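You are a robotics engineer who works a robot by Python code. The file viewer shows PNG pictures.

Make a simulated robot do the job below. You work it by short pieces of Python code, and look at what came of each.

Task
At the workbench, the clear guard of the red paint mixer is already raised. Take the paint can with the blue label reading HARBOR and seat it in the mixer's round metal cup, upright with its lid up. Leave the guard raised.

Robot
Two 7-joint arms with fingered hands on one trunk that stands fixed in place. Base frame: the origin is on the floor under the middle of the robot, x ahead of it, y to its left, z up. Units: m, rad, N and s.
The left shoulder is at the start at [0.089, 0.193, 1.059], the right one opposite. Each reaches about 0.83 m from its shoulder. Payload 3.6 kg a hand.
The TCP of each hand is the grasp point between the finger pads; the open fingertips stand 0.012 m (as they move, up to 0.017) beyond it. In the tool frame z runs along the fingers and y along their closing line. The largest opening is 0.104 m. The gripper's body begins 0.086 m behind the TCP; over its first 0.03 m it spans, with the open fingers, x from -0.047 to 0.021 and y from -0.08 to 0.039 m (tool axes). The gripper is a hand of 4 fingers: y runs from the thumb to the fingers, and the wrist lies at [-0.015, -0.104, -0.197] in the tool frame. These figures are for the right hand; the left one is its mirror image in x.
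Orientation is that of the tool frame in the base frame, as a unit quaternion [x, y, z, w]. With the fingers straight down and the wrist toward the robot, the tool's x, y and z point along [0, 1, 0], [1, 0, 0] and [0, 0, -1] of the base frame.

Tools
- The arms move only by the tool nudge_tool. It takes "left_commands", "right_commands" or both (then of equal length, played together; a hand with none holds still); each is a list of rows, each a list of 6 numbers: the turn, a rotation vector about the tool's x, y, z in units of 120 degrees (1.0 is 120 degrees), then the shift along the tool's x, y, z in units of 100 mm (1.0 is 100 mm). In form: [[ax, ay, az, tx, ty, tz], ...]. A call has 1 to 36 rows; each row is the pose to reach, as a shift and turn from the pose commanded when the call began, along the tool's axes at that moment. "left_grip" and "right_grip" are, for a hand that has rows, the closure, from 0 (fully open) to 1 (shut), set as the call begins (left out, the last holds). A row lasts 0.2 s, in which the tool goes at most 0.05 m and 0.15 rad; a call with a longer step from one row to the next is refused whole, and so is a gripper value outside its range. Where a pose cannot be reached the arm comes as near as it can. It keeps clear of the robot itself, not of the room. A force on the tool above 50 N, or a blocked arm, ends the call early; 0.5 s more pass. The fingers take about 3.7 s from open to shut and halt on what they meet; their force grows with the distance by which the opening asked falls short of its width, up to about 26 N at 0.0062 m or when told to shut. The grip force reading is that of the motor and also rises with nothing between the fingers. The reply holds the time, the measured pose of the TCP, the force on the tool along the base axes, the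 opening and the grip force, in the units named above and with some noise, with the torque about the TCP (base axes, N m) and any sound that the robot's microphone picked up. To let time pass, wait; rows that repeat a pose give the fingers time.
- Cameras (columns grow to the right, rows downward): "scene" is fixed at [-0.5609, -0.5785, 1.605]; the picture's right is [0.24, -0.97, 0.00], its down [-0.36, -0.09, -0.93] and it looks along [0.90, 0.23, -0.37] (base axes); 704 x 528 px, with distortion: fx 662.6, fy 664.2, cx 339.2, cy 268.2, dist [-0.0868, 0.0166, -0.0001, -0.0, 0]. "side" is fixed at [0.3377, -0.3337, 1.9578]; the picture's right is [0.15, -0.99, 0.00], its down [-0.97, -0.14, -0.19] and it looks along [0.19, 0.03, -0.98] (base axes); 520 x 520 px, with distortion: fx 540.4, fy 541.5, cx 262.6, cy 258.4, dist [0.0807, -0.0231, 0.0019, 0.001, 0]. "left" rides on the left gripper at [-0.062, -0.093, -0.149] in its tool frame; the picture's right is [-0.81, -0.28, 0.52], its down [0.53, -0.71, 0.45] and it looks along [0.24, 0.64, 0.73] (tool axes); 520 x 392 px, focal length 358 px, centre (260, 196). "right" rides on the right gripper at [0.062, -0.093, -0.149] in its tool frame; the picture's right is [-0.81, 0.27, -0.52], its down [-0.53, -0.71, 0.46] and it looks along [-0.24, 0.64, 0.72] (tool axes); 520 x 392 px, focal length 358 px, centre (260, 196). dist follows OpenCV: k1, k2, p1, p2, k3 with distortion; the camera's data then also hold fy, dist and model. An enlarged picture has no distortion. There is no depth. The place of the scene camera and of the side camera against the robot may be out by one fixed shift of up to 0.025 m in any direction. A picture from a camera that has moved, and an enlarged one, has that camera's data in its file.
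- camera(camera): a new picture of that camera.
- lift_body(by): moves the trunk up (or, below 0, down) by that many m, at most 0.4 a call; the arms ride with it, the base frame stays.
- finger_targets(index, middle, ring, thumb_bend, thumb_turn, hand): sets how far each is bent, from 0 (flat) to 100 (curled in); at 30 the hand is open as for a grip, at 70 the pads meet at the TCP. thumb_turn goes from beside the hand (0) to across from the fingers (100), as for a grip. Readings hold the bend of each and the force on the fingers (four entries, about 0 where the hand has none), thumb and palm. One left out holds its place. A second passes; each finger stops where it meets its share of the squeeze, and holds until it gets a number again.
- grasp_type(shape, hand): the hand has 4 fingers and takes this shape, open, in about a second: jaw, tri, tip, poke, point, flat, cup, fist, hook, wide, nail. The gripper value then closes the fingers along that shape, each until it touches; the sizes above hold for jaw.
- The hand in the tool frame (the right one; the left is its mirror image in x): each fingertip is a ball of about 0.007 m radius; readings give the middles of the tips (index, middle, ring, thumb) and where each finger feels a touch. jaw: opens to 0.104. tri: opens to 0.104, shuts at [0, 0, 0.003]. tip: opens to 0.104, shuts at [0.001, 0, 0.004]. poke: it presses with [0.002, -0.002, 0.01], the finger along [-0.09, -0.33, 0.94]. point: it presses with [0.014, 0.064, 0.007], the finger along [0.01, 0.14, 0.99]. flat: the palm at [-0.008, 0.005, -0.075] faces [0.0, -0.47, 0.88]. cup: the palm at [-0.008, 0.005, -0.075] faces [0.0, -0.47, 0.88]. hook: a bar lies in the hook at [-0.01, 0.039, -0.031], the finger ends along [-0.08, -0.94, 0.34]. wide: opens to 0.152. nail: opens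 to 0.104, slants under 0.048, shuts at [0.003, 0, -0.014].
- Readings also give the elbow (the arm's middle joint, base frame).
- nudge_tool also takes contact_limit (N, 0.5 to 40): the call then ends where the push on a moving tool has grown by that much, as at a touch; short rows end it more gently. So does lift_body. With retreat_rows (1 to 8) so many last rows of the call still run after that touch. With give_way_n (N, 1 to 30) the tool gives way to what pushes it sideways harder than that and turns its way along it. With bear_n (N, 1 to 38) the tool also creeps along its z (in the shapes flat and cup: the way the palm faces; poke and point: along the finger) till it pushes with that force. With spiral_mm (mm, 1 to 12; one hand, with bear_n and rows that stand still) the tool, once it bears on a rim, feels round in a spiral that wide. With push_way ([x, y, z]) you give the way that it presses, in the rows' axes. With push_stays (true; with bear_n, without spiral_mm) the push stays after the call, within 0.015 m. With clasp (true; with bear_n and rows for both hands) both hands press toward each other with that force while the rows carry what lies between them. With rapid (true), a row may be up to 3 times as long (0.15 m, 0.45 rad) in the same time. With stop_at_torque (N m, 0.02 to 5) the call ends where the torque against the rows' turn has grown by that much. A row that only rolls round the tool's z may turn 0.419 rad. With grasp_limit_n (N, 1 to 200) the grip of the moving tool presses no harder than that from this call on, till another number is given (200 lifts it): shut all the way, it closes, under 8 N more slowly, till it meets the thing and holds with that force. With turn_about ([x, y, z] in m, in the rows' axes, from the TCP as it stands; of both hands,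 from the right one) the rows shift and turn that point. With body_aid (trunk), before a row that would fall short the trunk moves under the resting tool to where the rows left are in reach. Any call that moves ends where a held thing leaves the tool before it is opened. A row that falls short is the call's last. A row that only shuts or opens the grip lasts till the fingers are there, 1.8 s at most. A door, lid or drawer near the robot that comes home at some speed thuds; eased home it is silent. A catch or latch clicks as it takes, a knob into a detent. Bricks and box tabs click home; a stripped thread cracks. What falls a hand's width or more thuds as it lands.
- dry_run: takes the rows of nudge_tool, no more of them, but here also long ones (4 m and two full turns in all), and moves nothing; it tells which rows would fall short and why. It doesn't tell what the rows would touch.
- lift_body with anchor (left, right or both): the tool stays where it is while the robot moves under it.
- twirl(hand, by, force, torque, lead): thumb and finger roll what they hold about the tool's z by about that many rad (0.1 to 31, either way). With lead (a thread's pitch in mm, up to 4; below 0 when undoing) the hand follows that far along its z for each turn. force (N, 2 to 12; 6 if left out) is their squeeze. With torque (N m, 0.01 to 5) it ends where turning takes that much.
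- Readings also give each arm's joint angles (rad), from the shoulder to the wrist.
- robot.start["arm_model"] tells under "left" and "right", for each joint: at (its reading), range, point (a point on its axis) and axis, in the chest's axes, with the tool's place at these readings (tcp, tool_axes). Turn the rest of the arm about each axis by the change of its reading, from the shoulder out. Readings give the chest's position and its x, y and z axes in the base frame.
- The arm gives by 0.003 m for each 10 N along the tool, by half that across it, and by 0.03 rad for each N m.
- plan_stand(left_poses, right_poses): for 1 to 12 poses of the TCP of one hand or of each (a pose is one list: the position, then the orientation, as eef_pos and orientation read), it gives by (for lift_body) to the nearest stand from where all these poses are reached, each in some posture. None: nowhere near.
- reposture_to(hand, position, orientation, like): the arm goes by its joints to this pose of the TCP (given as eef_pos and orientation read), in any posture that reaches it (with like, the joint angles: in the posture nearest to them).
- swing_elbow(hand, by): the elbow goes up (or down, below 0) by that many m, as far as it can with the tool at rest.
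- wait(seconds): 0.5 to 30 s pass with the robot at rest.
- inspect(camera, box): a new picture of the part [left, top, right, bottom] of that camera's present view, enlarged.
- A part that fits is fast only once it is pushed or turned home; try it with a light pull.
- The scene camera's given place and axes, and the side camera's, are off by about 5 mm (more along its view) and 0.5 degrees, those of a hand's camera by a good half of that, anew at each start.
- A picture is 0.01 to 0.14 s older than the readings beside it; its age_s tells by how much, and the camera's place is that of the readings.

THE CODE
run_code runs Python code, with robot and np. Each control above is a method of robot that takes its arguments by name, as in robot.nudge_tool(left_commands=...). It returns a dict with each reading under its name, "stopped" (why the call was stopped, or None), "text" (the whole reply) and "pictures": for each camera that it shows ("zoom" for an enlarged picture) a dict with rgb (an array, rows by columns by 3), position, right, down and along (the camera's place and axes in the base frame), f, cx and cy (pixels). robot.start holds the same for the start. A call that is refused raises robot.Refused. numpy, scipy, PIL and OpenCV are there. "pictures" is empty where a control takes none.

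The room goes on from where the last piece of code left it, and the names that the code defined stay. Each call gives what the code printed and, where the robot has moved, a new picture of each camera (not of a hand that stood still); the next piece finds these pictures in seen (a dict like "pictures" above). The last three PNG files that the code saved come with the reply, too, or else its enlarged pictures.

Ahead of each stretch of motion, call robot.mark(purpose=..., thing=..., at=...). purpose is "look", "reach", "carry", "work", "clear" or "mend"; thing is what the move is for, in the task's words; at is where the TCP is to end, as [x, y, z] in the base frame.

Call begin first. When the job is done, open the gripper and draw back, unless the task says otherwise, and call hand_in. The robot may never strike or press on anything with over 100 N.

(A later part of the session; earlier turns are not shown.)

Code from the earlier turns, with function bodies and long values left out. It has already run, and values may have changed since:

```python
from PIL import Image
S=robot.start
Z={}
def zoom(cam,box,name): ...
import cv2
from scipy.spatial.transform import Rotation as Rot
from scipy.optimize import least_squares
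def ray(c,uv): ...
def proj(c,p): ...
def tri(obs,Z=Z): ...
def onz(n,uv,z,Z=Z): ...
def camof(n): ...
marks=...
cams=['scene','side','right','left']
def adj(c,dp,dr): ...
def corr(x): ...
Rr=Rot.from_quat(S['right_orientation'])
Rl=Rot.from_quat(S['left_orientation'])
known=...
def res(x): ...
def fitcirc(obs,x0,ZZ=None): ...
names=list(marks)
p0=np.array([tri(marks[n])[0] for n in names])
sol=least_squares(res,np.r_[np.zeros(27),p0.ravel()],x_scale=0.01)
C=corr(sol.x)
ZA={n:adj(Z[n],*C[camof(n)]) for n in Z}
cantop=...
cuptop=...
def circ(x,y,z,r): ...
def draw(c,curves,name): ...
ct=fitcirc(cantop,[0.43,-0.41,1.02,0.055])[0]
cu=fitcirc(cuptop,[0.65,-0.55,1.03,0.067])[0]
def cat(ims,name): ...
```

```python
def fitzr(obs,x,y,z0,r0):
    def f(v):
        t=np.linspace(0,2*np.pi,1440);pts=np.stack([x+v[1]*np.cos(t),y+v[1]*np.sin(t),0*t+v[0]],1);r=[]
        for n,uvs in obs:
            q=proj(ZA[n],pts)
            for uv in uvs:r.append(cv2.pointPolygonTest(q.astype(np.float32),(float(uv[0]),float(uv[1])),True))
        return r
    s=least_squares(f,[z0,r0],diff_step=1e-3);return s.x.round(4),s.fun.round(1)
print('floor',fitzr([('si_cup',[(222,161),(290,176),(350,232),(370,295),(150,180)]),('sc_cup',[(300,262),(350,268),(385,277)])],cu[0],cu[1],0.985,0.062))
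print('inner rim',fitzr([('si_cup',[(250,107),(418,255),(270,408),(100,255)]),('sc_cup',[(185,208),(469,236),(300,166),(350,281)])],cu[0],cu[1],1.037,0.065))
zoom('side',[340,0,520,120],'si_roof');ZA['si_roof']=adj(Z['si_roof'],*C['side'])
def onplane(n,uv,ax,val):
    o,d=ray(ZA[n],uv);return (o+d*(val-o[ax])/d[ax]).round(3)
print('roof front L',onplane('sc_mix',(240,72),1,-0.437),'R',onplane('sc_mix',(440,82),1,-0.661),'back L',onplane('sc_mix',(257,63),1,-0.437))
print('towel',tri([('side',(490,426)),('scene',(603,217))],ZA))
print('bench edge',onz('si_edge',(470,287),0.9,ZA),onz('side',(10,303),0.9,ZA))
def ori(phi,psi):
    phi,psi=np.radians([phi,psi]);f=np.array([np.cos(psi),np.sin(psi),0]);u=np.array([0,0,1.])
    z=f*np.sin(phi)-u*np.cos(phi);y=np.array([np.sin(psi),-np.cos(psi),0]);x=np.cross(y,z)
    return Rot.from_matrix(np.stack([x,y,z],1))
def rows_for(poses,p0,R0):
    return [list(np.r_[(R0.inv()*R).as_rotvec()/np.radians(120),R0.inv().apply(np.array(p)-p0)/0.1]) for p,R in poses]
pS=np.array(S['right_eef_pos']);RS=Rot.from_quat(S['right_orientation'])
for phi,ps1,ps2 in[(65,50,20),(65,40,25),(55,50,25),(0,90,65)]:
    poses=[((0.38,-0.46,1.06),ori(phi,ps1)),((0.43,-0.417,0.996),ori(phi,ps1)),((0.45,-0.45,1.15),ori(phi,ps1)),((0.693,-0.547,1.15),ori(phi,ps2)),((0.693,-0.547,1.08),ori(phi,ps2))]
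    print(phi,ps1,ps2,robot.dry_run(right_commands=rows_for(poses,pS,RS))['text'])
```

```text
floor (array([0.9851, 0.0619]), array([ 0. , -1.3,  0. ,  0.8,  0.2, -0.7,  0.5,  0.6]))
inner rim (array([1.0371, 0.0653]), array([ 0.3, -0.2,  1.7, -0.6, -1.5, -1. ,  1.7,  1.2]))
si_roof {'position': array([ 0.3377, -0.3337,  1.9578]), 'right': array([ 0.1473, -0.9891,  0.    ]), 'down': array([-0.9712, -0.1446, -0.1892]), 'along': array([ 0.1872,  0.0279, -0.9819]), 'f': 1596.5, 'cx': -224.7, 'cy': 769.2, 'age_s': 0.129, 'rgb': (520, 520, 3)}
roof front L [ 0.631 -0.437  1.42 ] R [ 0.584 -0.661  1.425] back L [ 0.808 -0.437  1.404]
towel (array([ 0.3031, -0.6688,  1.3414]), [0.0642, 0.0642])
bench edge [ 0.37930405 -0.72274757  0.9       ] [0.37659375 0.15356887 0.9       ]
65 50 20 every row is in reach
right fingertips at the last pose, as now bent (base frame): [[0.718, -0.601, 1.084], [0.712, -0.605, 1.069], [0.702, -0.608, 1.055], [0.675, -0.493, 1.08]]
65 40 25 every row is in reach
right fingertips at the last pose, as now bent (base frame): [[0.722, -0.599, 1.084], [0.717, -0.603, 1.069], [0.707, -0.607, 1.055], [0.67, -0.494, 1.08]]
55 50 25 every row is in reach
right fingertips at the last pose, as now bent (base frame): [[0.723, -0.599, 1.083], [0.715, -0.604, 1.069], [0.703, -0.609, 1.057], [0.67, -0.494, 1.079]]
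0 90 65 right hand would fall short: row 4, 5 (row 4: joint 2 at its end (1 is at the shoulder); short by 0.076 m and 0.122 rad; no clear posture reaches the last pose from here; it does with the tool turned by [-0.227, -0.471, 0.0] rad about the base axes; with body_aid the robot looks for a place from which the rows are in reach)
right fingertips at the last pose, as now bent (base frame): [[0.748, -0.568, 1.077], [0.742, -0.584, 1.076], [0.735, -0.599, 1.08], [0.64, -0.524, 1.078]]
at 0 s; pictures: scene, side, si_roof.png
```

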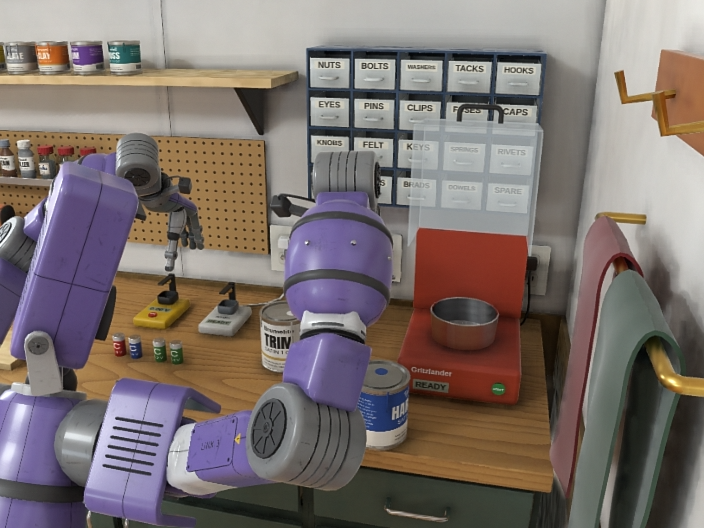

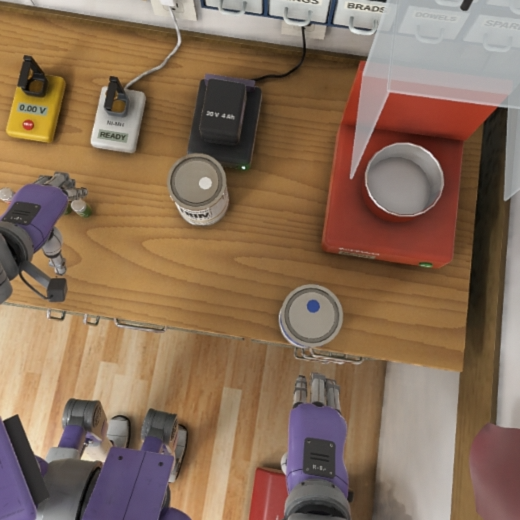

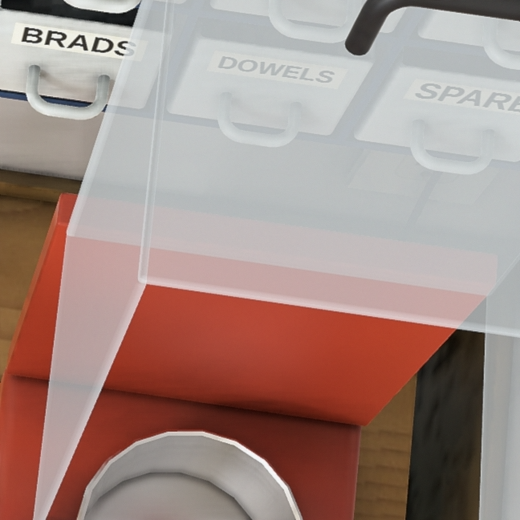

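```python
from scipy.spatial.transform import Slerp
PHI=62;PS1=40;PS2=22
Rg=ori(PHI,PS1);f1=np.array([np.cos(np.radians(PS1)),np.sin(np.radians(PS1)),0])
pg=np.array([ct[0],ct[1],0.995])+0.006*f1
zt=Rg.apply([0,0,1])
def ease(n):
    t=np.arange(1,n+1)/n;return t*t*(3-2*t)
def bez(pts,s):
    pts=[np.array(p,float) for p in pts]
    while len(pts)>1:pts=[a*(1-s)+b*s for a,b in zip(pts,pts[1:])]
    return pts[0]
def sl(R0,R1,s):return R0*Rot.from_rotvec((R0.inv()*R1).as_rotvec()*s)
cmd=[pS.copy(),RS]
def show(r):
    print('stopped',r['stopped'])
    for l in r['text'].split('\n'):
        if not l.startswith('left_'):print(l)
def go(poses,**kw):
    r=robot.nudge_tool(right_commands=rows_for(poses,*cmd),**kw)
    if r['stopped'] is None: cmd[0]=np.array(poses[-1][0]);cmd[1]=poses[-1][1]
    else: cmd[0]=np.array(r['right_eef_pos']);cmd[1]=Rot.from_quat(r['right_orientation'])
    show(r);return r
pre=pg-0.075*zt
poses=[(bez([pS,pg-0.15*zt,pre],s),sl(RS,Rg,s)) for s in ease(15)]
d=robot.dry_run(right_commands=rows_for(poses,*cmd));print(d['text'],pg,pre)
if d['text'].startswith('every row'):
    robot.mark(purpose='reach',thing='paint can with the blue label reading HARBOR',at=pg.round(4).tolist())
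    r=robot.grasp_type(shape='wide',hand='right');print(r['right_fingertips'])
    r=go(poses)
```

```text
every row is in reach
right fingertips at the last pose, as now bent (base frame): [[0.424, -0.5, 1.034], [0.419, -0.506, 1.019], [0.41, -0.513, 1.006], [0.346, -0.413, 1.03]] [ 0.43309627 -0.41624327  0.995     ] [ 0.38236798 -0.45880936  1.03021037]
[[0.0061, 0.0833, -0.0131], [-0.0113, 0.08, -0.0116], [-0.0276, 0.0798, -0.0141], [0.0, -0.0836, -0.0144]]
stopped None
t: 4.2
right_eef_pos: [0.3828, -0.46, 1.0313]
right_orientation: [0.805, 0.293, 0.484, -0.177]
right_wrist_force: [-0.4, 0.5, 0.8]
right_moment: [0.01, 0.02, 0.02]
right_finger_gap: 0.1511
right_grasp_force: 0.0
right_shape: wide
right_bend: [14.0, 16.0, 13.0, 0.0, 100.0]
right_finger forces: [0.0, 0.1, 0.0, 0.0, 0.0, 0.0]
right_fingertips: [[0.0057, 0.0833, -0.0143], [-0.0107, 0.0824, -0.0123], [-0.028, 0.0848, -0.0166], [-0.0001, -0.0827, -0.0149]]
right_joint angles: [1.991, 2.351, -1.328, 2.217, 2.004, -0.407, 0.981]
right_elbow: [-0.1078, -0.4337, 1.106]
right joints allow a turn about the tool's z of: [2.618, -1.92]
trunk travel left (down, up): [-0.287, 0.249]
chest position: [0.0725, 0.0007, 1.0696]
chest axes: [[0.8203, 0.0, -0.572], [0.0, 1.0, 0.0], [0.572, 0.0, 0.8203]]
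at 4 s; pictures: scene, right, side
```

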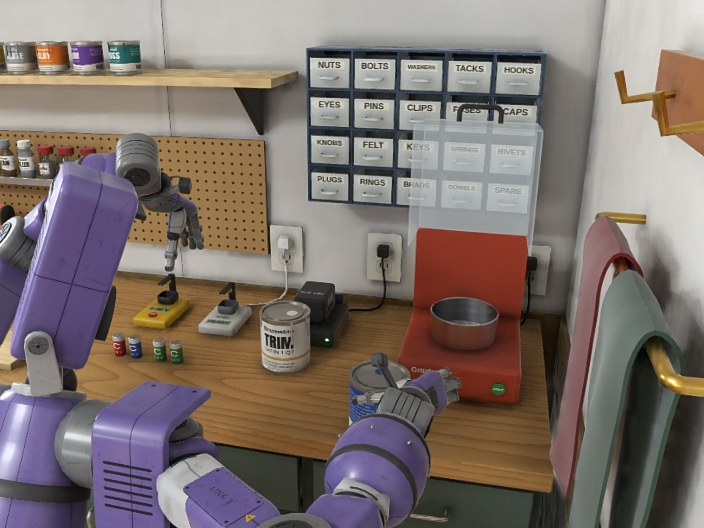

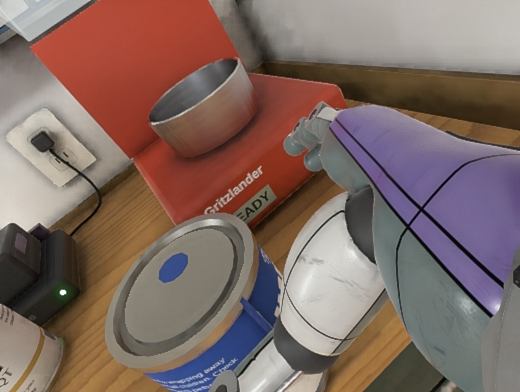

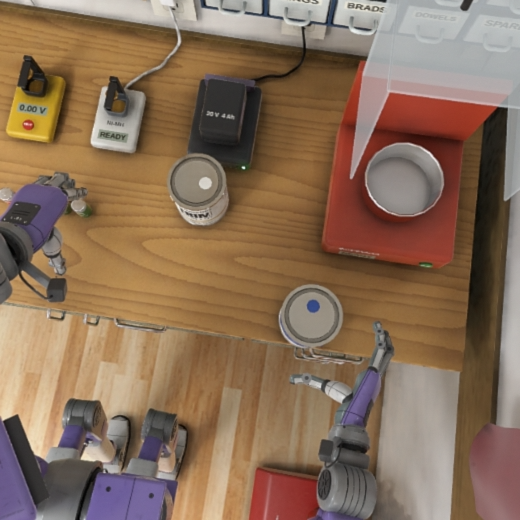

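```python
R1=seen['right']
def tips(r):
    return np.array(r['right_eef_pos'])+Rot.from_quat(r['right_orientation']).apply(r['right_fingertips'])
z1=robot.inspect(camera='right',box=[80,30,320,392])['pictures']['zoom']
z2=adj(robot.inspect(camera='side',box=[255,270,435,450])['pictures']['zoom'],*C['side'])
zc=robot.inspect(camera='right',box=[130,50,280,162])['pictures']['zoom'];Z['r1_cup']=zc
cat([draw(R1,[circ(*ct),circ(*cu)],None),draw(zc,[circ(*cu)],None),draw(z2,[circ(*ct)]+[circ(*t,0.007) for t in tips(r)],None)],'o1')
```

```text
at 4 s; pictures: o1.png
```

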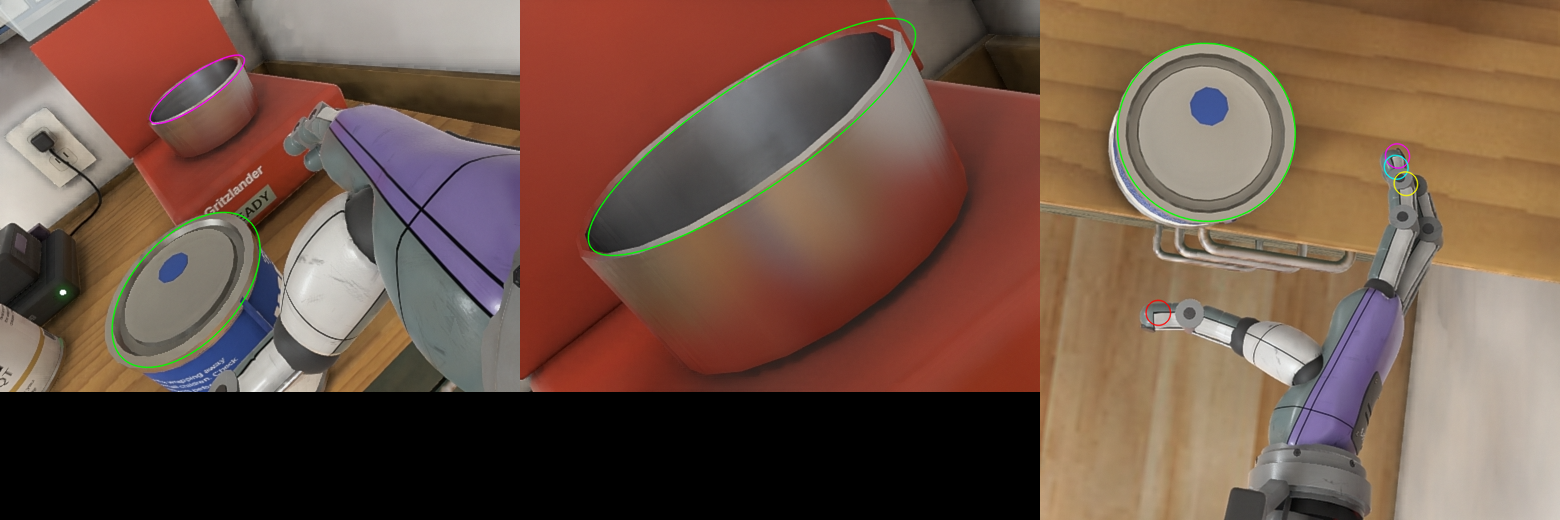

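```python
robot.mark(purpose='reach',thing='paint can with the blue label reading HARBOR',at=pg.round(4).tolist())
r=go([(bez([pre,pg],s),Rg) for s in ease(6)])
if r['stopped'] is None and np.linalg.norm(r['right_wrist_force'])<3:
    r=go([(pg,Rg)]*2,right_grip=1.0)
z2=adj(robot.inspect(camera='side',box=[240,250,400,410])['pictures']['zoom'],*C['side'])
z3=adj(robot.inspect(camera='scene',box=[300,335,470,462])['pictures']['zoom'],*C['scene'])
cat([draw(z2,[circ(*ct)],None),draw(z3,[circ(*ct)],None)],'o1')
```

```text
stopped None
t: 6.0
right_eef_pos: [0.4319, -0.4174, 0.9958]
right_orientation: [0.806, 0.292, 0.484, -0.176]
right_wrist_force: [-0.1, -0.3, -0.1]
right_moment: [0.03, 0.01, 0.01]
right_finger_gap: 0.1514
right_grasp_force: 0.0
right_shape: wide
right_bend: [14.0, 16.0, 13.0, 0.0, 100.0]
right_finger forces: [0.0, 0.1, 0.1, 0.1, 0.6, 0.1]
right_fingertips: [[0.0057, 0.0833, -0.0143], [-0.0107, 0.0824, -0.0123], [-0.028, 0.0848, -0.0166], [-0.0006, -0.0836, -0.015]]
right_touch: [-, -, -, [-0.0007, -0.0365, -0.0479]]
right_joint angles: [1.141, 2.382, -1.059, 2.318, 1.981, 0.286, 1.22]
right_elbow: [-0.0027, -0.4265, 1.2477]
right joints allow a turn about the tool's z of: [2.618, -6.283]
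trunk travel left (down, up): [-0.287, 0.249]
chest position: [0.0724, 0.0007, 1.0696]
chest axes: [[0.8203, 0.0, -0.5719], [0.0, 1.0, 0.0], [0.5719, 0.0, 0.8203]]
stopped None
t: 8.2
right_eef_pos: [0.4321, -0.4172, 0.9949]
right_orientation: [0.805, 0.292, 0.486, -0.173]
right_wrist_force: [-3.0, -1.2, 0.6]
right_mean force: [-0.65, -1.12, 0.19]
right_moment: [-0.07, -0.19, -0.05]
right_finger_gap: 0.1337
right_grasp_force: 4.9
right_shape: wide
right_bend: [27.0, 29.0, 30.0, 0.0, 100.0]
right_finger forces: [2.8, 1.5, 0.8, 0.1, 6.9, 0.0]
right_fingertips: [[0.0066, 0.0662, -0.0017], [-0.0108, 0.0597, 0.0034], [-0.0272, 0.0598, 0.0], [-0.0015, -0.0823, -0.0129]]
right_touch: [[0.0094, 0.0513, -0.0292], [-0.0112, 0.0551, 0.0039], [-0.0271, 0.053, 0.0012], [0.0013, -0.0355, -0.0486]]
right_joint angles: [1.141, 2.382, -1.065, 2.318, 1.983, 0.297, 1.213]
right_elbow: [-0.0058, -0.4265, 1.2453]
right joints allow a turn about the tool's z of: [2.618, -6.283]
trunk travel left (down, up): [-0.287, 0.249]
chest position: [0.0723, 0.0006, 1.0696]
chest axes: [[0.8204, 0.0001, -0.5718], [0.0, 1.0, 0.0001], [0.5718, -0.0001, 0.8204]]
at 8 s; pictures: scene, right, side, o1.png
```

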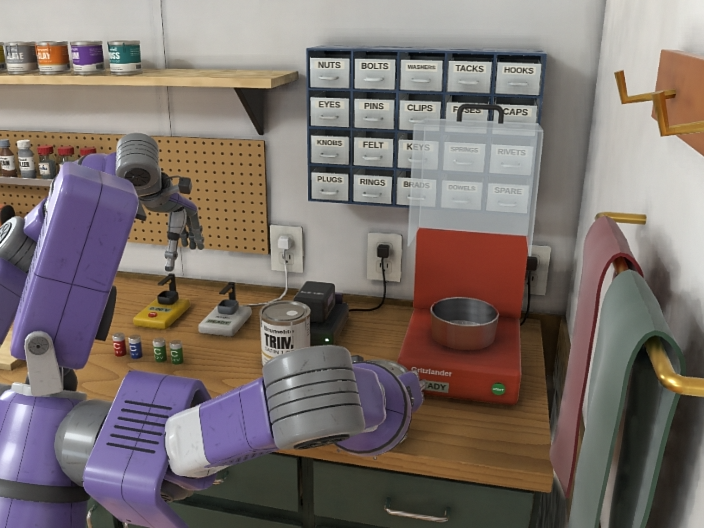

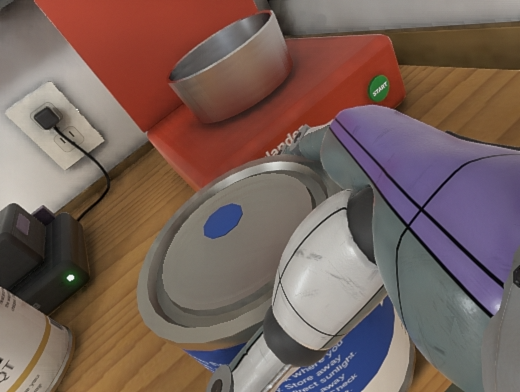

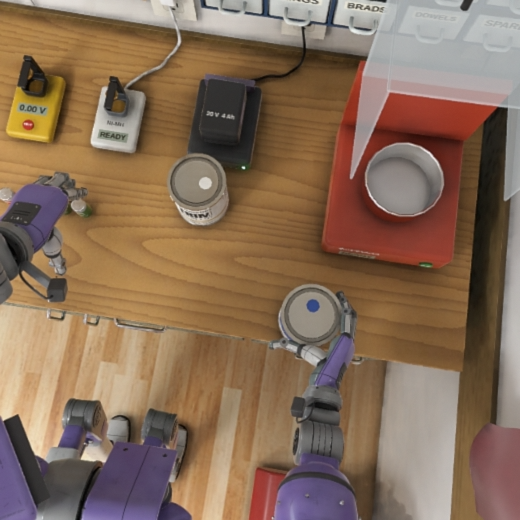

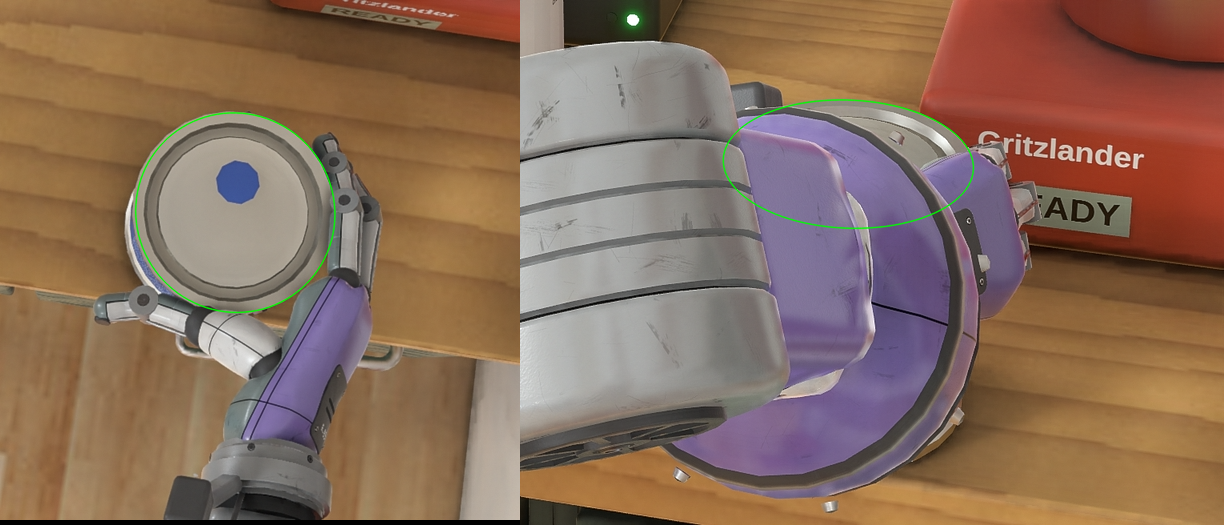

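```python
rG=r
pT=np.array(r['right_eef_pos']);RT=Rot.from_quat(r['right_orientation'])
def toolpt(c,uv,p,R,x):
    o,d=ray(c,uv);o=R.inv().apply(o-p);d=R.inv().apply(d);return (o+d*(x-o[0])/d[0]).round(4)
print('jaw IP',toolpt(Z['r_edge'],(234,336),pS,RS,0.008),toolpt(Z['r_edge'],(234,336),pS,RS,0.010))
for n,uv,x in[('IP',(143,300),0.009),('MCP',(197,326),0),('CMC',(268,365),0),('tip',(112,310),0),('iDIP',(336,162),0.014),('iPIP',(344,200),0.016),('iMCP',(343,275),0.012)]:
    print('now',n,toolpt(z2,uv,pT,RT,x))
zs=adj(robot.inspect(camera='side',box=[262,280,362,380])['pictures']['zoom'],*C['side'])
zl=adj(robot.inspect(camera='side',box=[10,165,130,285])['pictures']['zoom'],*C['side'])
zl2=adj(robot.inspect(camera='scene',box=[120,185,240,275])['pictures']['zoom'],*C['scene'])
cat([zs['rgb'],zl['rgb'],zl2['rgb']],'o1')
a=robot.inspect(camera='right',box=[160,260,336,392])['pictures']['zoom']
b=robot.inspect(camera='left',box=[184,260,360,392])['pictures']['zoom']
cat([a['rgb'],b['rgb'][:,::-1]],'o2')
```

```text
jaw IP [ 0.008  -0.052  -0.0063] [ 0.01   -0.0534 -0.0115]
now IP [ 0.009  -0.066  -0.0265]
now MCP [ 0.     -0.0489 -0.0515]
now CMC [ 0.     -0.0294 -0.0915]
now tip [ 0.     -0.0824 -0.017 ]
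now iDIP [ 0.014   0.0613 -0.0189]
now iPIP [ 0.016   0.0517 -0.042 ]
now iMCP [ 0.012   0.028  -0.0765]
at 8 s; pictures: o1.png, o2.png
```

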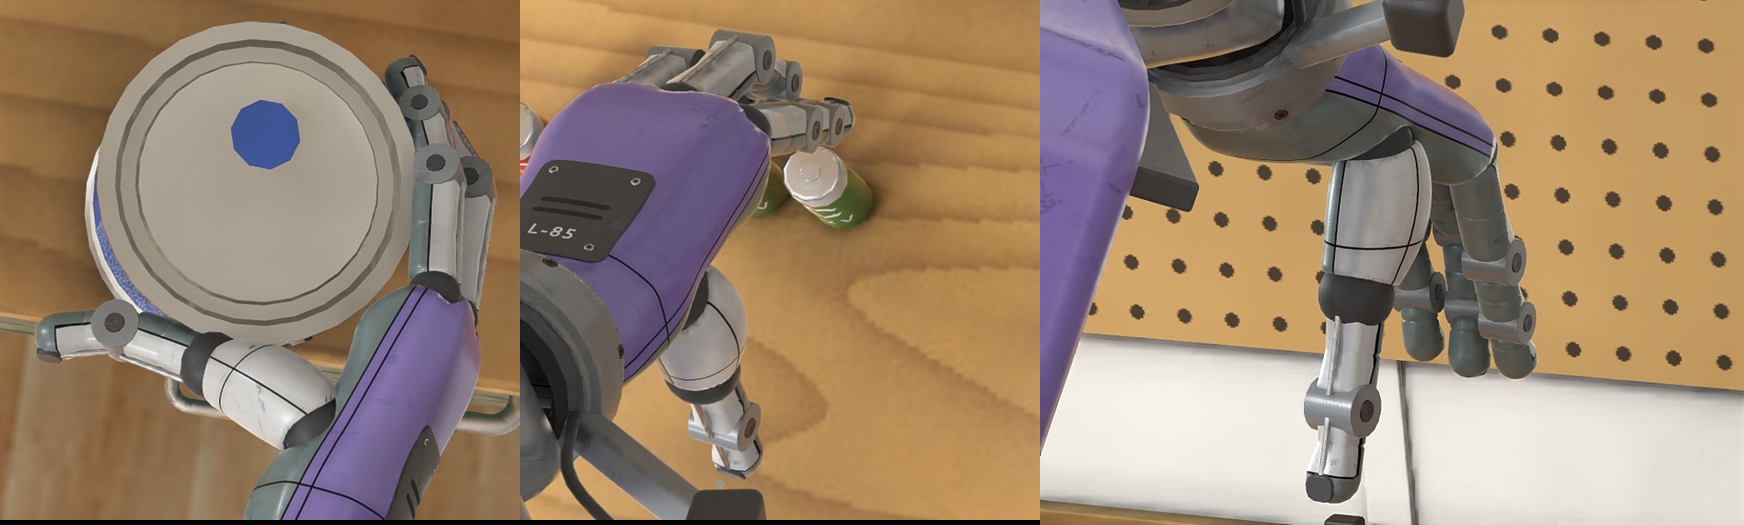

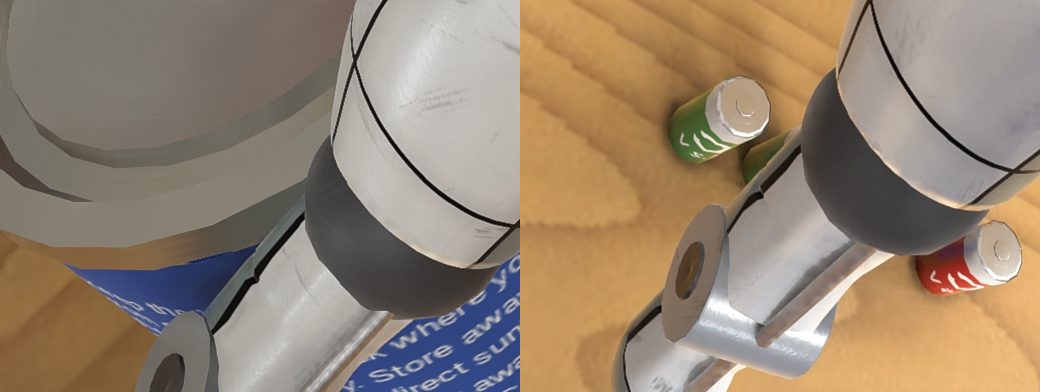

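```python
pL=np.array(S['left_eef_pos'])
ZZ={'a':zl,'b':zl2,'c':b}
for n,o in[('MCP',[('a',(184,385)),('b',(316,290)),('c',(125,165))]),('IP',[('a',(228,426)),('b',(328,410)),('c',(354,270))]),('iPIP',[('a',(296,130)),('b',(476,263))]),('iDIP',[('a',(319,126)),('b',(487,323))])]:
    p,e=tri(o,ZZ);print(n,Rl.inv().apply(p-pL).round(4),e)
q=robot.camera(camera='right');print(list(q.keys()))
if 'right_grasp_force' not in q: q=robot.wait(seconds=0.5)
show(q)
```

```text
MCP [-0.0078 -0.0477 -0.0545] [0.0023, 0.0014, 0.0033]
IP [-0.0115 -0.0544 -0.0174] [0.0014, 0.0005, 0.0012]
iPIP [-0.0181  0.0414 -0.0345] [0.0002, 0.0002]
iDIP [-0.0161  0.0501 -0.0108] [0.0001, 0.0001]
['stopped', 'text', 'taken', 'pictures']
stopped None
t: 8.7
right_eef_pos: [0.432, -0.4173, 0.995]
right_orientation: [0.806, 0.291, 0.486, -0.173]
right_wrist_force: [-0.9, -0.5, -0.3]
right_mean force: [-2.53, -0.24, 0.28]
right_moment: [-0.06, -0.18, -0.1]
right_finger_gap: 0.1333
right_grasp_force: 5.3
right_shape: wide
right_bend: [27.0, 29.0, 30.0, 0.0, 100.0]
right_finger forces: [2.8, 1.5, 0.9, 0.1, 6.6, 0.1]
right_fingertips: [[0.0066, 0.0662, -0.0017], [-0.0108, 0.0597, 0.0034], [-0.0272, 0.0598, 0.0], [-0.0002, -0.0817, -0.0138]]
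right_touch: [[0.0088, 0.0524, -0.0291], [-0.0108, 0.0543, 0.0038], [-0.0268, 0.0527, 0.0008], [0.0003, -0.036, -0.0475]]
right_joint angles: [1.14, 2.382, -1.063, 2.318, 1.984, 0.297, 1.213]
right_elbow: [-0.0062, -0.4267, 1.2458]
trunk travel left (down, up): [-0.287, 0.249]
chest position: [0.0723, 0.0006, 1.0696]
chest axes: [[0.8204, 0.0001, -0.5718], [0.0, 1.0, 0.0001], [0.5718, -0.0001, 0.8204]]
at 9 s; pictures: scene, side
```

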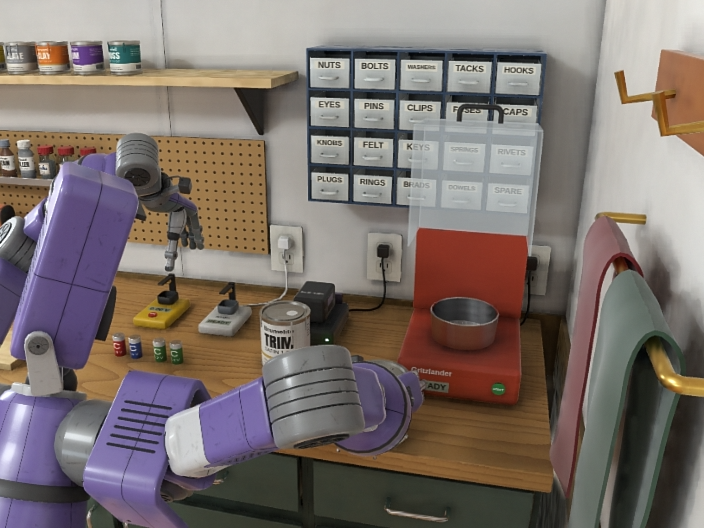

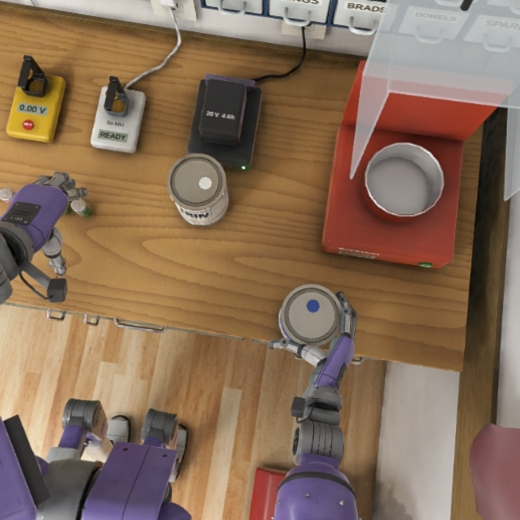

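```python
T=np.mean([rG['right_touch'],q['right_touch']],0)
Tb=pT+RT.apply(T)
s=least_squares(lambda c:np.linalg.norm(Tb[:,:2]-c,axis=1)-np.array([.053,.052,.052,.053]),ct[:2]);cc=s.x;print(cc,s.fun,Tb)
PHI=80
Rg2=ori(PHI,PS1);y1=Rg2.apply([0,1,0])
pg2=np.r_[cc,0.997]-0.002*f1-0.004*y1
print(pg2,pg2-pg)
f2=np.array([np.cos(np.radians(PS2)),np.sin(np.radians(PS2)),0]);Rp=ori(PHI,PS2)
pp=np.r_[cu[:2],1.083]-0.002*f2-0.004*Rp.apply([0,1,0])
poses=[(pg2,Rg2),(pg2+[0,0,0.05],Rg2)]+[(bez([pg2+[0,0,0.05],pg2+[0,0,0.17],pp+[-0.12,0.06,0.085],pp+[0,0,0.075]],s),sl(Rg2,Rp,s)) for s in ease(16)]+[(pp,Rp)]
d=robot.dry_run(right_commands=rows_for(poses,*cmd));print(d['text'],list(d.keys()))
```

```text
[ 0.42985582 -0.42152596] [-0.00033311  0.00093631 -0.00040932  0.00030279] [[ 0.44858474 -0.47075023  1.01684496]
 [ 0.46573547 -0.46044772  0.98366601]
 [ 0.45692135 -0.46544698  0.97088844]
 [ 0.3767918  -0.41648637  1.01787823]]
[ 0.42575258 -0.41974736  0.997     ] [-0.00734369 -0.00350408  0.002     ]
every row is in reach
right fingertips at the last pose, as now bent (base frame): [[0.711, -0.61, 1.09], [0.711, -0.603, 1.072], [0.705, -0.604, 1.057], [0.644, -0.477, 1.086]] ['stopped', 'text', 'every row is in reach', 'right fingertips at the last pose, as now bent (base frame)', 'pictures']
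at 9 s; pictures: scene, side
```

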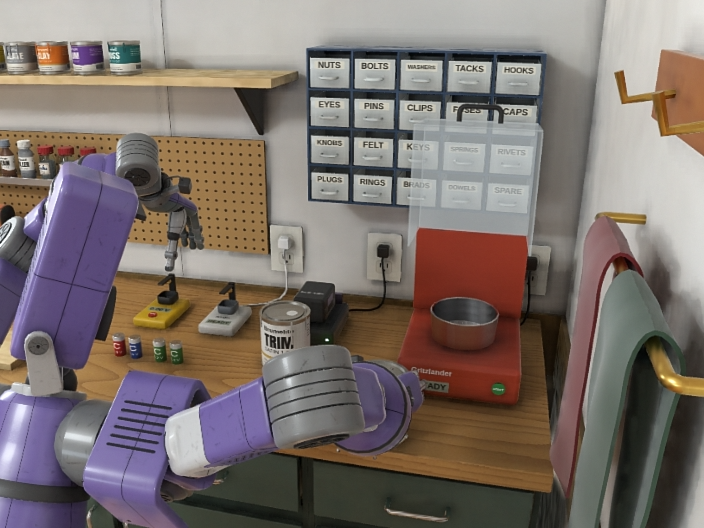

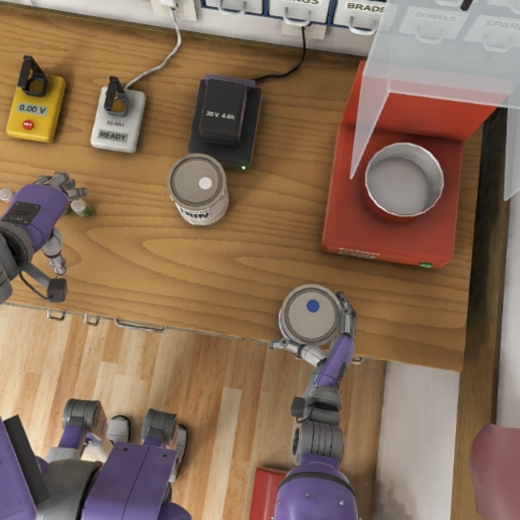

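```python
robot.mark(purpose='mend',thing='grip on the paint can with the blue label reading HARBOR',at=pg2.round(4).tolist())
r=go([(pg,Rg)]*2+[(bez([pg,pg-0.008*f1,pg2],s),sl(Rg,Rg2,s)) for s in ease(6)],right_grip=0.0)
if r['stopped'] is None and np.linalg.norm(r['right_wrist_force'])<3:
    r=go([(pg2,Rg2)]*3,right_grip=1.0)
z2=adj(robot.inspect(camera='side',box=[262,275,372,385])['pictures']['zoom'],*C['side'])
cat([draw(z2,[circ(*ct)],None)],'o1')
```

```text
stopped None
t: 11.7
right_eef_pos: [0.425, -0.4197, 0.9968]
right_orientation: [0.721, 0.259, 0.604, -0.219]
right_wrist_force: [-0.6, 1.0, -0.1]
right_moment: [0.02, 0.0, 0.0]
right_finger_gap: 0.1519
right_grasp_force: 0.2
right_shape: wide
right_bend: [14.0, 16.0, 13.0, 0.0, 100.0]
right_finger forces: [0.1, 0.1, 0.0, 0.1, 0.0, 0.0]
right_fingertips: [[0.0061, 0.0818, -0.0143], [-0.0112, 0.0824, -0.0129], [-0.0281, 0.0837, -0.0167], [-0.0001, -0.0834, -0.0151]]
right_joint angles: [1.388, 2.244, -1.36, 2.295, 1.731, 0.492, 1.408]
right_elbow: [-0.0282, -0.4556, 1.1841]
right joints allow a turn about the tool's z of: [0.349, -6.283]
trunk travel left (down, up): [-0.287, 0.249]
chest position: [0.0725, 0.0007, 1.0696]
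chest axes: [[0.8203, 0.0, -0.5719], [0.0, 1.0, 0.0], [0.5719, 0.0, 0.8203]]
stopped None
t: 14.6
right_eef_pos: [0.4254, -0.4191, 0.997]
right_orientation: [0.721, 0.259, 0.605, -0.219]
right_wrist_force: [-2.3, -1.0, -0.1]
right_mean force: [-0.41, -0.29, 0.05]
right_moment: [-0.1, -0.05, -0.08]
right_finger_gap: 0.1032
right_grasp_force: 25.7
right_shape: wide
right_bend: [31.0, 29.0, 30.0, 35.0, 97.0]
right_finger forces: [14.5, 7.3, 4.3, 0.0, 27.8, 0.0]
right_fingertips: [[0.0062, 0.0609, -0.0002], [-0.0109, 0.0604, 0.0021], [-0.0277, 0.0595, -0.0001], [0.0001, -0.0561, 0.0018]]
right_touch: [[0.0055, 0.0563, -0.0003], [-0.0112, 0.056, 0.0021], [-0.0271, 0.0563, 0.0], [0.0019, -0.0445, -0.0191]]
right_joint angles: [1.388, 2.246, -1.361, 2.299, 1.737, 0.494, 1.401]
right_elbow: [-0.0289, -0.4518, 1.1823]
right joints allow a turn about the tool's z of: [0.349, -6.283]
trunk travel left (down, up): [-0.287, 0.249]
chest position: [0.0722, 0.0007, 1.0696]
chest axes: [[0.8204, 0.0, -0.5718], [0.0, 1.0, 0.0], [0.5718, 0.0, 0.8204]]
at 15 s; pictures: scene, right, side, o1.png
```

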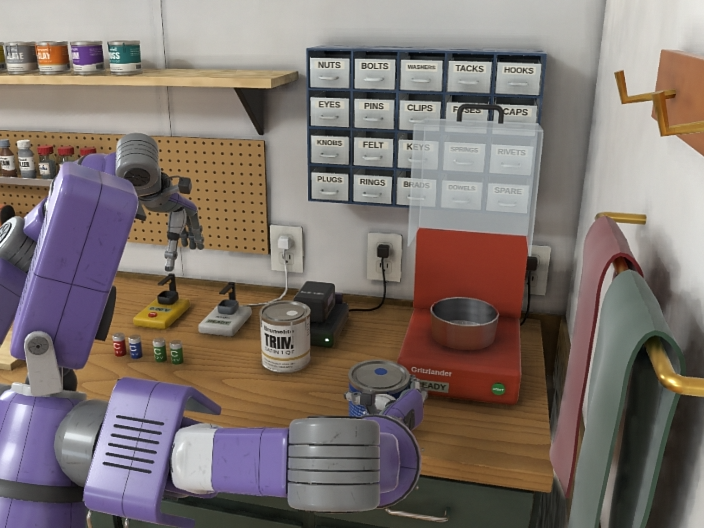

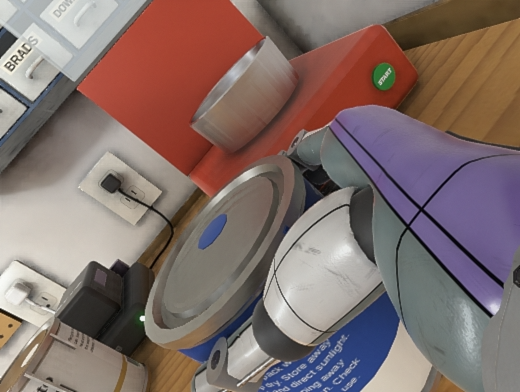

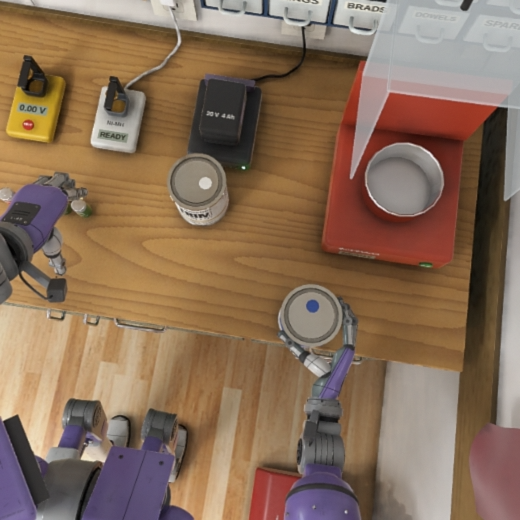

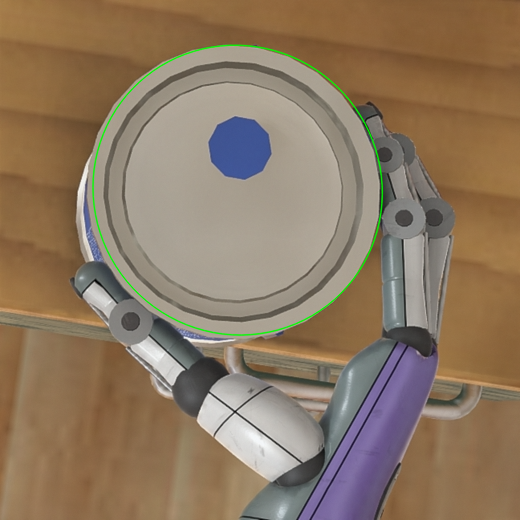

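```python
rG2=r;H0=seen['right']
robot.mark(purpose='carry',thing='paint can with the blue label reading HARBOR',at=pp.round(4).tolist())
pl=pg2+[0.004,0,0.025]
r=go([(bez([pg2,pg2+[0,0,0.012],pl],s),Rg2) for s in ease(5)])
z2=adj(robot.inspect(camera='side',box=[262,272,372,382])['pictures']['zoom'],*C['side'])
z3=adj(robot.inspect(camera='scene',box=[315,335,455,440])['pictures']['zoom'],*C['scene'])
cl=ct+[0.004,0,0.025,0]
cat([draw(z2,[circ(*cl)],None),draw(z3,[circ(*cl)],None)],'o1')
```

```text
stopped None
t: 16.6
right_eef_pos: [0.4284, -0.4207, 1.022]
right_orientation: [0.721, 0.26, 0.605, -0.218]
right_wrist_force: [-0.4, 0.0, -10.2]
right_moment: [0.02, 0.02, -0.02]
right_finger_gap: 0.1033
right_grasp_force: 26.1
right_shape: wide
right_bend: [31.0, 29.0, 29.0, 36.0, 98.0]
right_finger forces: [13.8, 6.7, 4.5, 0.0, 25.2, 0.0]
right_fingertips: [[0.0045, 0.0617, -0.0002], [-0.0122, 0.0606, 0.0025], [-0.0286, 0.0598, 0.0001], [-0.0014, -0.0561, 0.0019]]
right_touch: [[0.0049, 0.0562, -0.0014], [-0.0119, 0.0565, 0.003], [-0.0289, 0.0561, -0.0003], [0.0011, -0.0449, -0.019]]
right_joint angles: [1.395, 2.285, -1.285, 2.299, 1.735, 0.435, 1.464]
right_elbow: [-0.0365, -0.4488, 1.1918]
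right joints allow a turn about the tool's z of: [0.349, -6.283]
trunk travel left (down, up): [-0.287, 0.249]
chest position: [0.0727, -0.0006, 1.0708]
chest axes: [[0.82, 0.0003, -0.5724], [0.0, 1.0, 0.0005], [0.5724, -0.0004, 0.82]]
at 17 s; pictures: scene, right, side, o1.png
```

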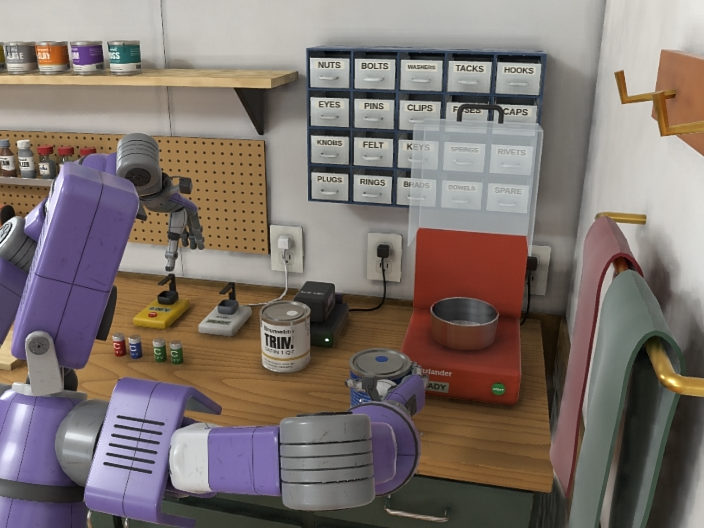

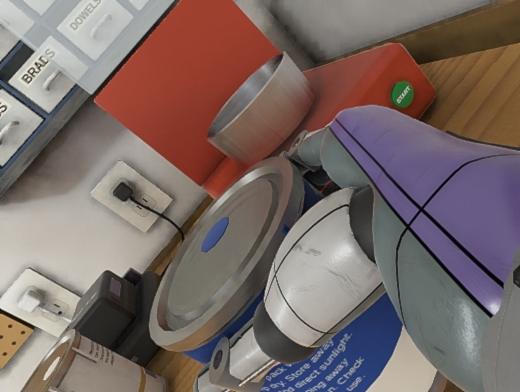

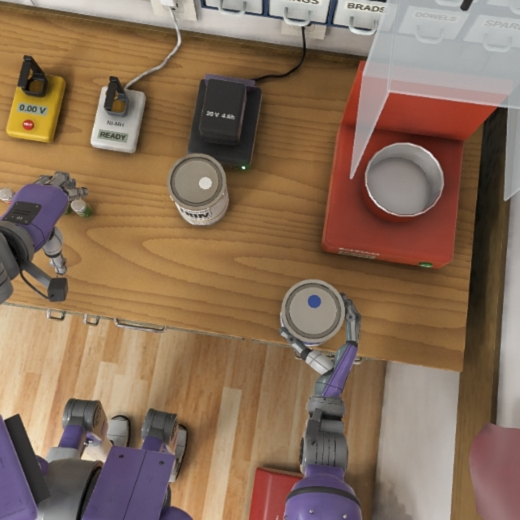

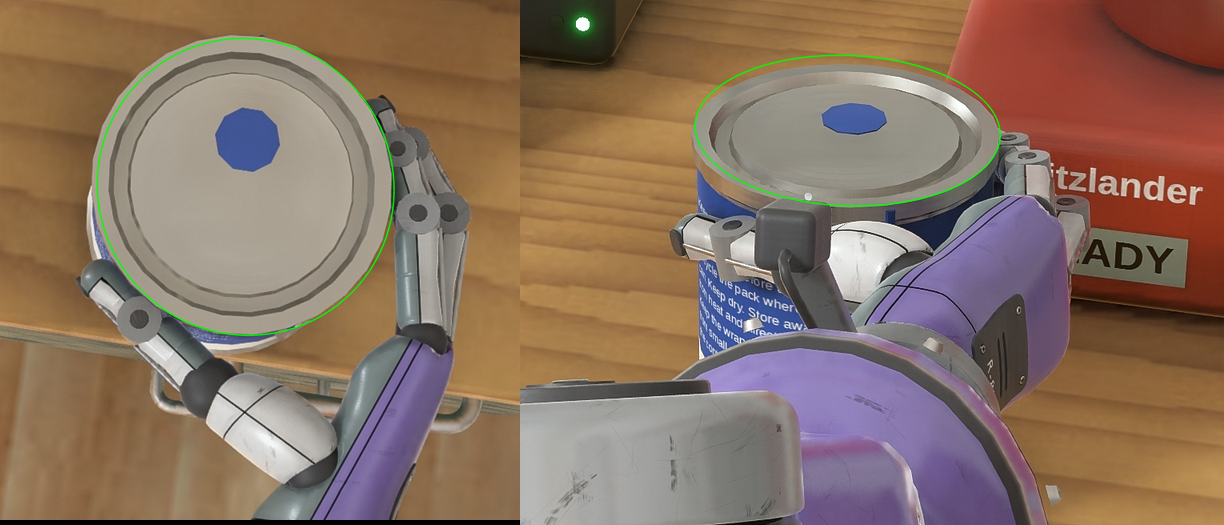

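```python
def ring(c,n,r,N=100):
    n=np.array(n)/np.linalg.norm(n);u=np.cross(n,[0,1,0]);u/=np.linalg.norm(u);v=np.cross(n,u);t=np.linspace(0,2*np.pi,N)[:,None]
    return np.array(c)+r*(np.cos(t)*u+np.sin(t)*v)
def fitcan(obs,x0,r=0.0533):
    def f(x):
        n=np.array([x[3],x[4],1]);n/=np.linalg.norm(n);out=[]
        for c,dz,uvs in obs:
            q=proj(c,ring(x[:3]-n*dz,n,r,3000));d=np.linalg.norm(x[:3]-c['position'])/c['f'];m=q.mean(0)
            for uv in uvs:
                i=np.argmin(np.linalg.norm(q[:-1]-uv,axis=1));t=q[i+1]-q[i];nn=np.array([t[1],-t[0]])/np.linalg.norm(t)
                out.append((uv-q[i])@nn*d*1000)
        return out
    s=least_squares(f,x0,x_scale=[.001]*3+[.02]*2);return s.x,s.fun.round(1)
x,e=fitcan([(z2,0,[(243,35),(394,188),(243,335),(93,185),(136,80),(349,80)]),(z3,0,[(173,130),(480,138),(335,64),(340,206),(230,81),(430,83),(225,185),(440,188)])],[0.432,-0.42,1.045,0,0])
print(x,e,np.degrees(x[3:]))
n=np.array([x[3],x[4],1]);n/=np.linalg.norm(n)
H1=seen['right']
cat([draw(H0,[circ(*ct),circ(ct[0],ct[1],0.9,ct[3])],None),draw(H1,[ring(x[:3],n,.0533),ring(x[:3]-.12*n,n,.0533)],None),draw(z2,[ring(x[:3],n,.0533),ring(x[:3]-.12*n,n,.0533)],None)],'o1')
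```

```text
[ 0.43345237 -0.41990967  1.04294035  0.02866985  0.01862092] [-0.6 -0.3 -0.9 -1.  -0.3 -0.4 -0.4 -0.  -0.1  0.2  0.8 -0.5  0.6 -0.8] [1.64266127 1.06690015]
at 17 s; pictures: o1.png
```

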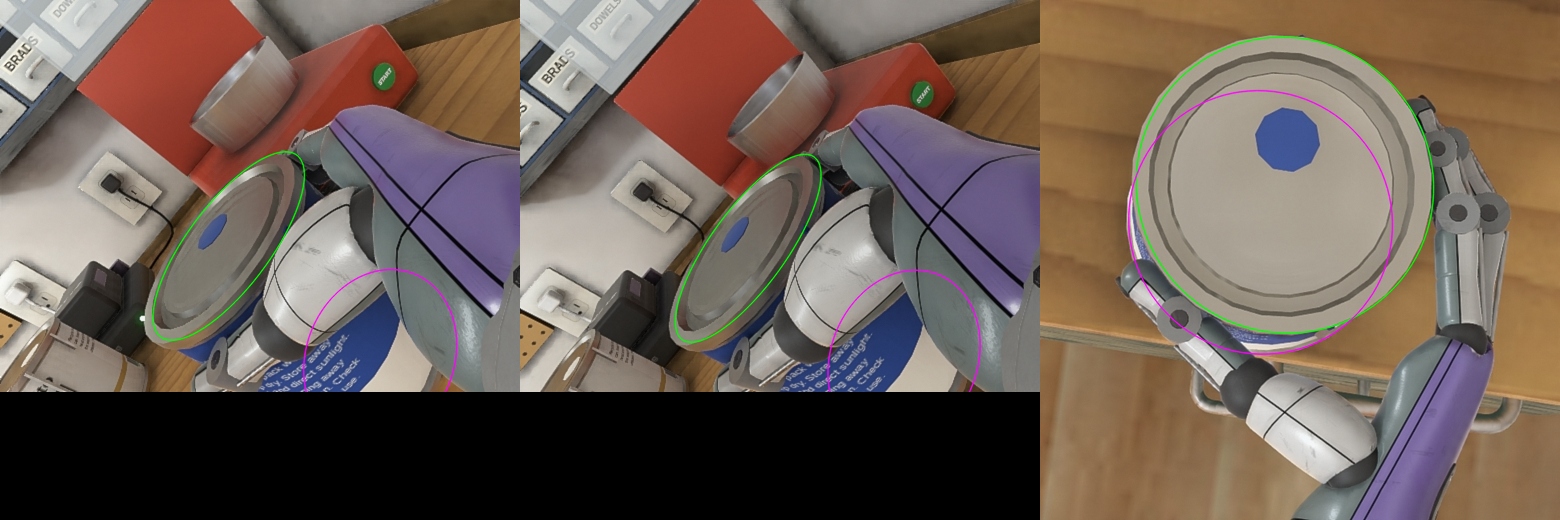

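```python
pT=np.array(r['right_eef_pos']);RT=Rot.from_quat(r['right_orientation'])
top_t=RT.inv().apply(x[:3]-pT);n_t=RT.inv().apply(n);bot_t=top_t-0.12*n_t
Rp=ori(82,PS2);print(Rp.apply(n_t),top_t,bot_t)
pa=np.r_[cu[:2],1.055]-Rp.apply(bot_t);pp=np.r_[cu[:2],0.985]-Rp.apply(bot_t)
ctrl=[pl,[0.435,-0.425,1.17],[0.50,-0.555,1.175],pa]
poses=[(bez(ctrl,s),sl(Rg2,Rp,s)) for s in ease(22)]
for p,R in poses:
    b_=p+R.apply(bot_t);print(b_.round(3),'to cup',round(np.linalg.norm(b_[:2]-cu[:2])-0.122,3),'to guard tip',round(np.linalg.norm(b_[:2]-[0.62,-0.437]),3))
d=robot.dry_run(right_commands=rows_for(poses+[(pp,Rp)],*cmd));print(d['text'])
if d['text'].startswith('every row'):
    robot.mark(purpose='carry',thing='paint can with the blue label reading HARBOR',at=pp.round(4).tolist())
    r=go(poses)
    z2=adj(robot.inspect(camera='side',box=[345,100,495,250])['pictures']['zoom'],*C['side'])
    z3=adj(robot.inspect(camera='scene',box=[370,215,570,365])['pictures']['zoom'],*C['scene'])
    pT=np.array(r['right_eef_pos']);RT=Rot.from_quat(r['right_orientation'])
    cv_=[ring(pT+RT.apply(top_t),RT.apply(n_t),.0533),ring(pT+RT.apply(bot_t),RT.apply(n_t),.0533),circ(*cu)]
    cat([draw(z2,cv_,None),draw(z3,cv_,None)],'o1')
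```

```text
[ 6.11700601e-04 -4.27935628e-03  9.99990656e-01] [0.02138474 0.00262033 0.00069004] [-0.09742902  0.0021167   0.01751376]
[ 0.431 -0.421  0.926] to cup 0.167 to guard tip 0.189
[ 0.432 -0.422  0.933] to cup 0.167 to guard tip 0.189
[ 0.433 -0.423  0.944] to cup 0.165 to guard tip 0.188
[ 0.434 -0.425  0.959] to cup 0.163 to guard tip 0.186
[ 0.437 -0.429  0.974] to cup 0.159 to guard tip 0.183
[ 0.441 -0.435  0.99 ] to cup 0.153 to guard tip 0.179
[ 0.447 -0.442  1.006] to cup 0.144 to guard tip 0.173
[ 0.455 -0.452  1.021] to cup 0.133 to guard tip 0.166
[ 0.465 -0.464  1.034] to cup 0.12 to guard tip 0.157
[ 0.478 -0.476  1.044] to cup 0.103 to guard tip 0.148
[ 0.493 -0.489  1.052] to cup 0.085 to guard tip 0.137
[ 0.511 -0.502  1.058] to cup 0.064 to guard tip 0.127
[ 0.531 -0.515  1.062] to cup 0.042 to guard tip 0.118
[ 0.553 -0.525  1.064] to cup 0.018 to guard tip 0.111
[ 0.576 -0.534  1.064] to cup -0.006 to guard tip 0.106
[ 0.6   -0.541  1.063] to cup -0.031 to guard tip 0.106
[ 0.623 -0.545  1.062] to cup -0.054 to guard tip 0.108
[ 0.645 -0.548  1.06 ] to cup -0.076 to guard tip 0.114
[ 0.663 -0.549  1.058] to cup -0.094 to guard tip 0.12
[ 0.678 -0.549  1.056] to cup -0.109 to guard tip 0.127
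[ 0.688 -0.549  1.055] to cup -0.119 to guard tip 0.131
[ 0.691 -0.549  1.055] to cup -0.122 to guard tip 0.133
every row is in reach
right fingertips at the last pose, as now bent (base frame): [[0.71, -0.607, 1.089], [0.71, -0.607, 1.072], [0.705, -0.607, 1.056], [0.668, -0.498, 1.083]]
stopped None
t: 22.3
right_eef_pos: [0.6869, -0.5509, 1.1554]
right_orientation: [0.741, 0.143, 0.645, -0.125]
right_wrist_force: [-0.5, 0.3, -10.9]
right_moment: [0.0, 0.08, 0.04]
right_finger_gap: 0.1033
right_grasp_force: 26.1
right_shape: wide
right_bend: [31.0, 29.0, 30.0, 36.0, 98.0]
right_finger forces: [12.1, 6.5, 5.5, 0.0, 24.4, 0.0]
right_fingertips: [[0.0045, 0.0617, -0.0002], [-0.0122, 0.0606, 0.0025], [-0.0286, 0.0598, 0.0001], [-0.0023, -0.0557, 0.0023]]
right_touch: [[0.0046, 0.0559, -0.002], [-0.0122, 0.0558, 0.0035], [-0.029, 0.0566, 0.0006], [0.0004, -0.044, -0.019]]
right_joint angles: [0.182, 2.325, -0.141, 1.299, 2.272, 0.218, 1.665]
right_elbow: [0.2007, -0.4252, 1.2401]
right joints allow a turn about the tool's z of: [1.222, -1.396]
trunk travel left (down, up): [-0.287, 0.249]
chest position: [0.0729, -0.0006, 1.0707]
chest axes: [[0.8199, 0.0003, -0.5725], [0.0, 1.0, 0.0005], [0.5725, -0.0004, 0.8199]]
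at 22 s; pictures: scene, right, side, o1.png
```

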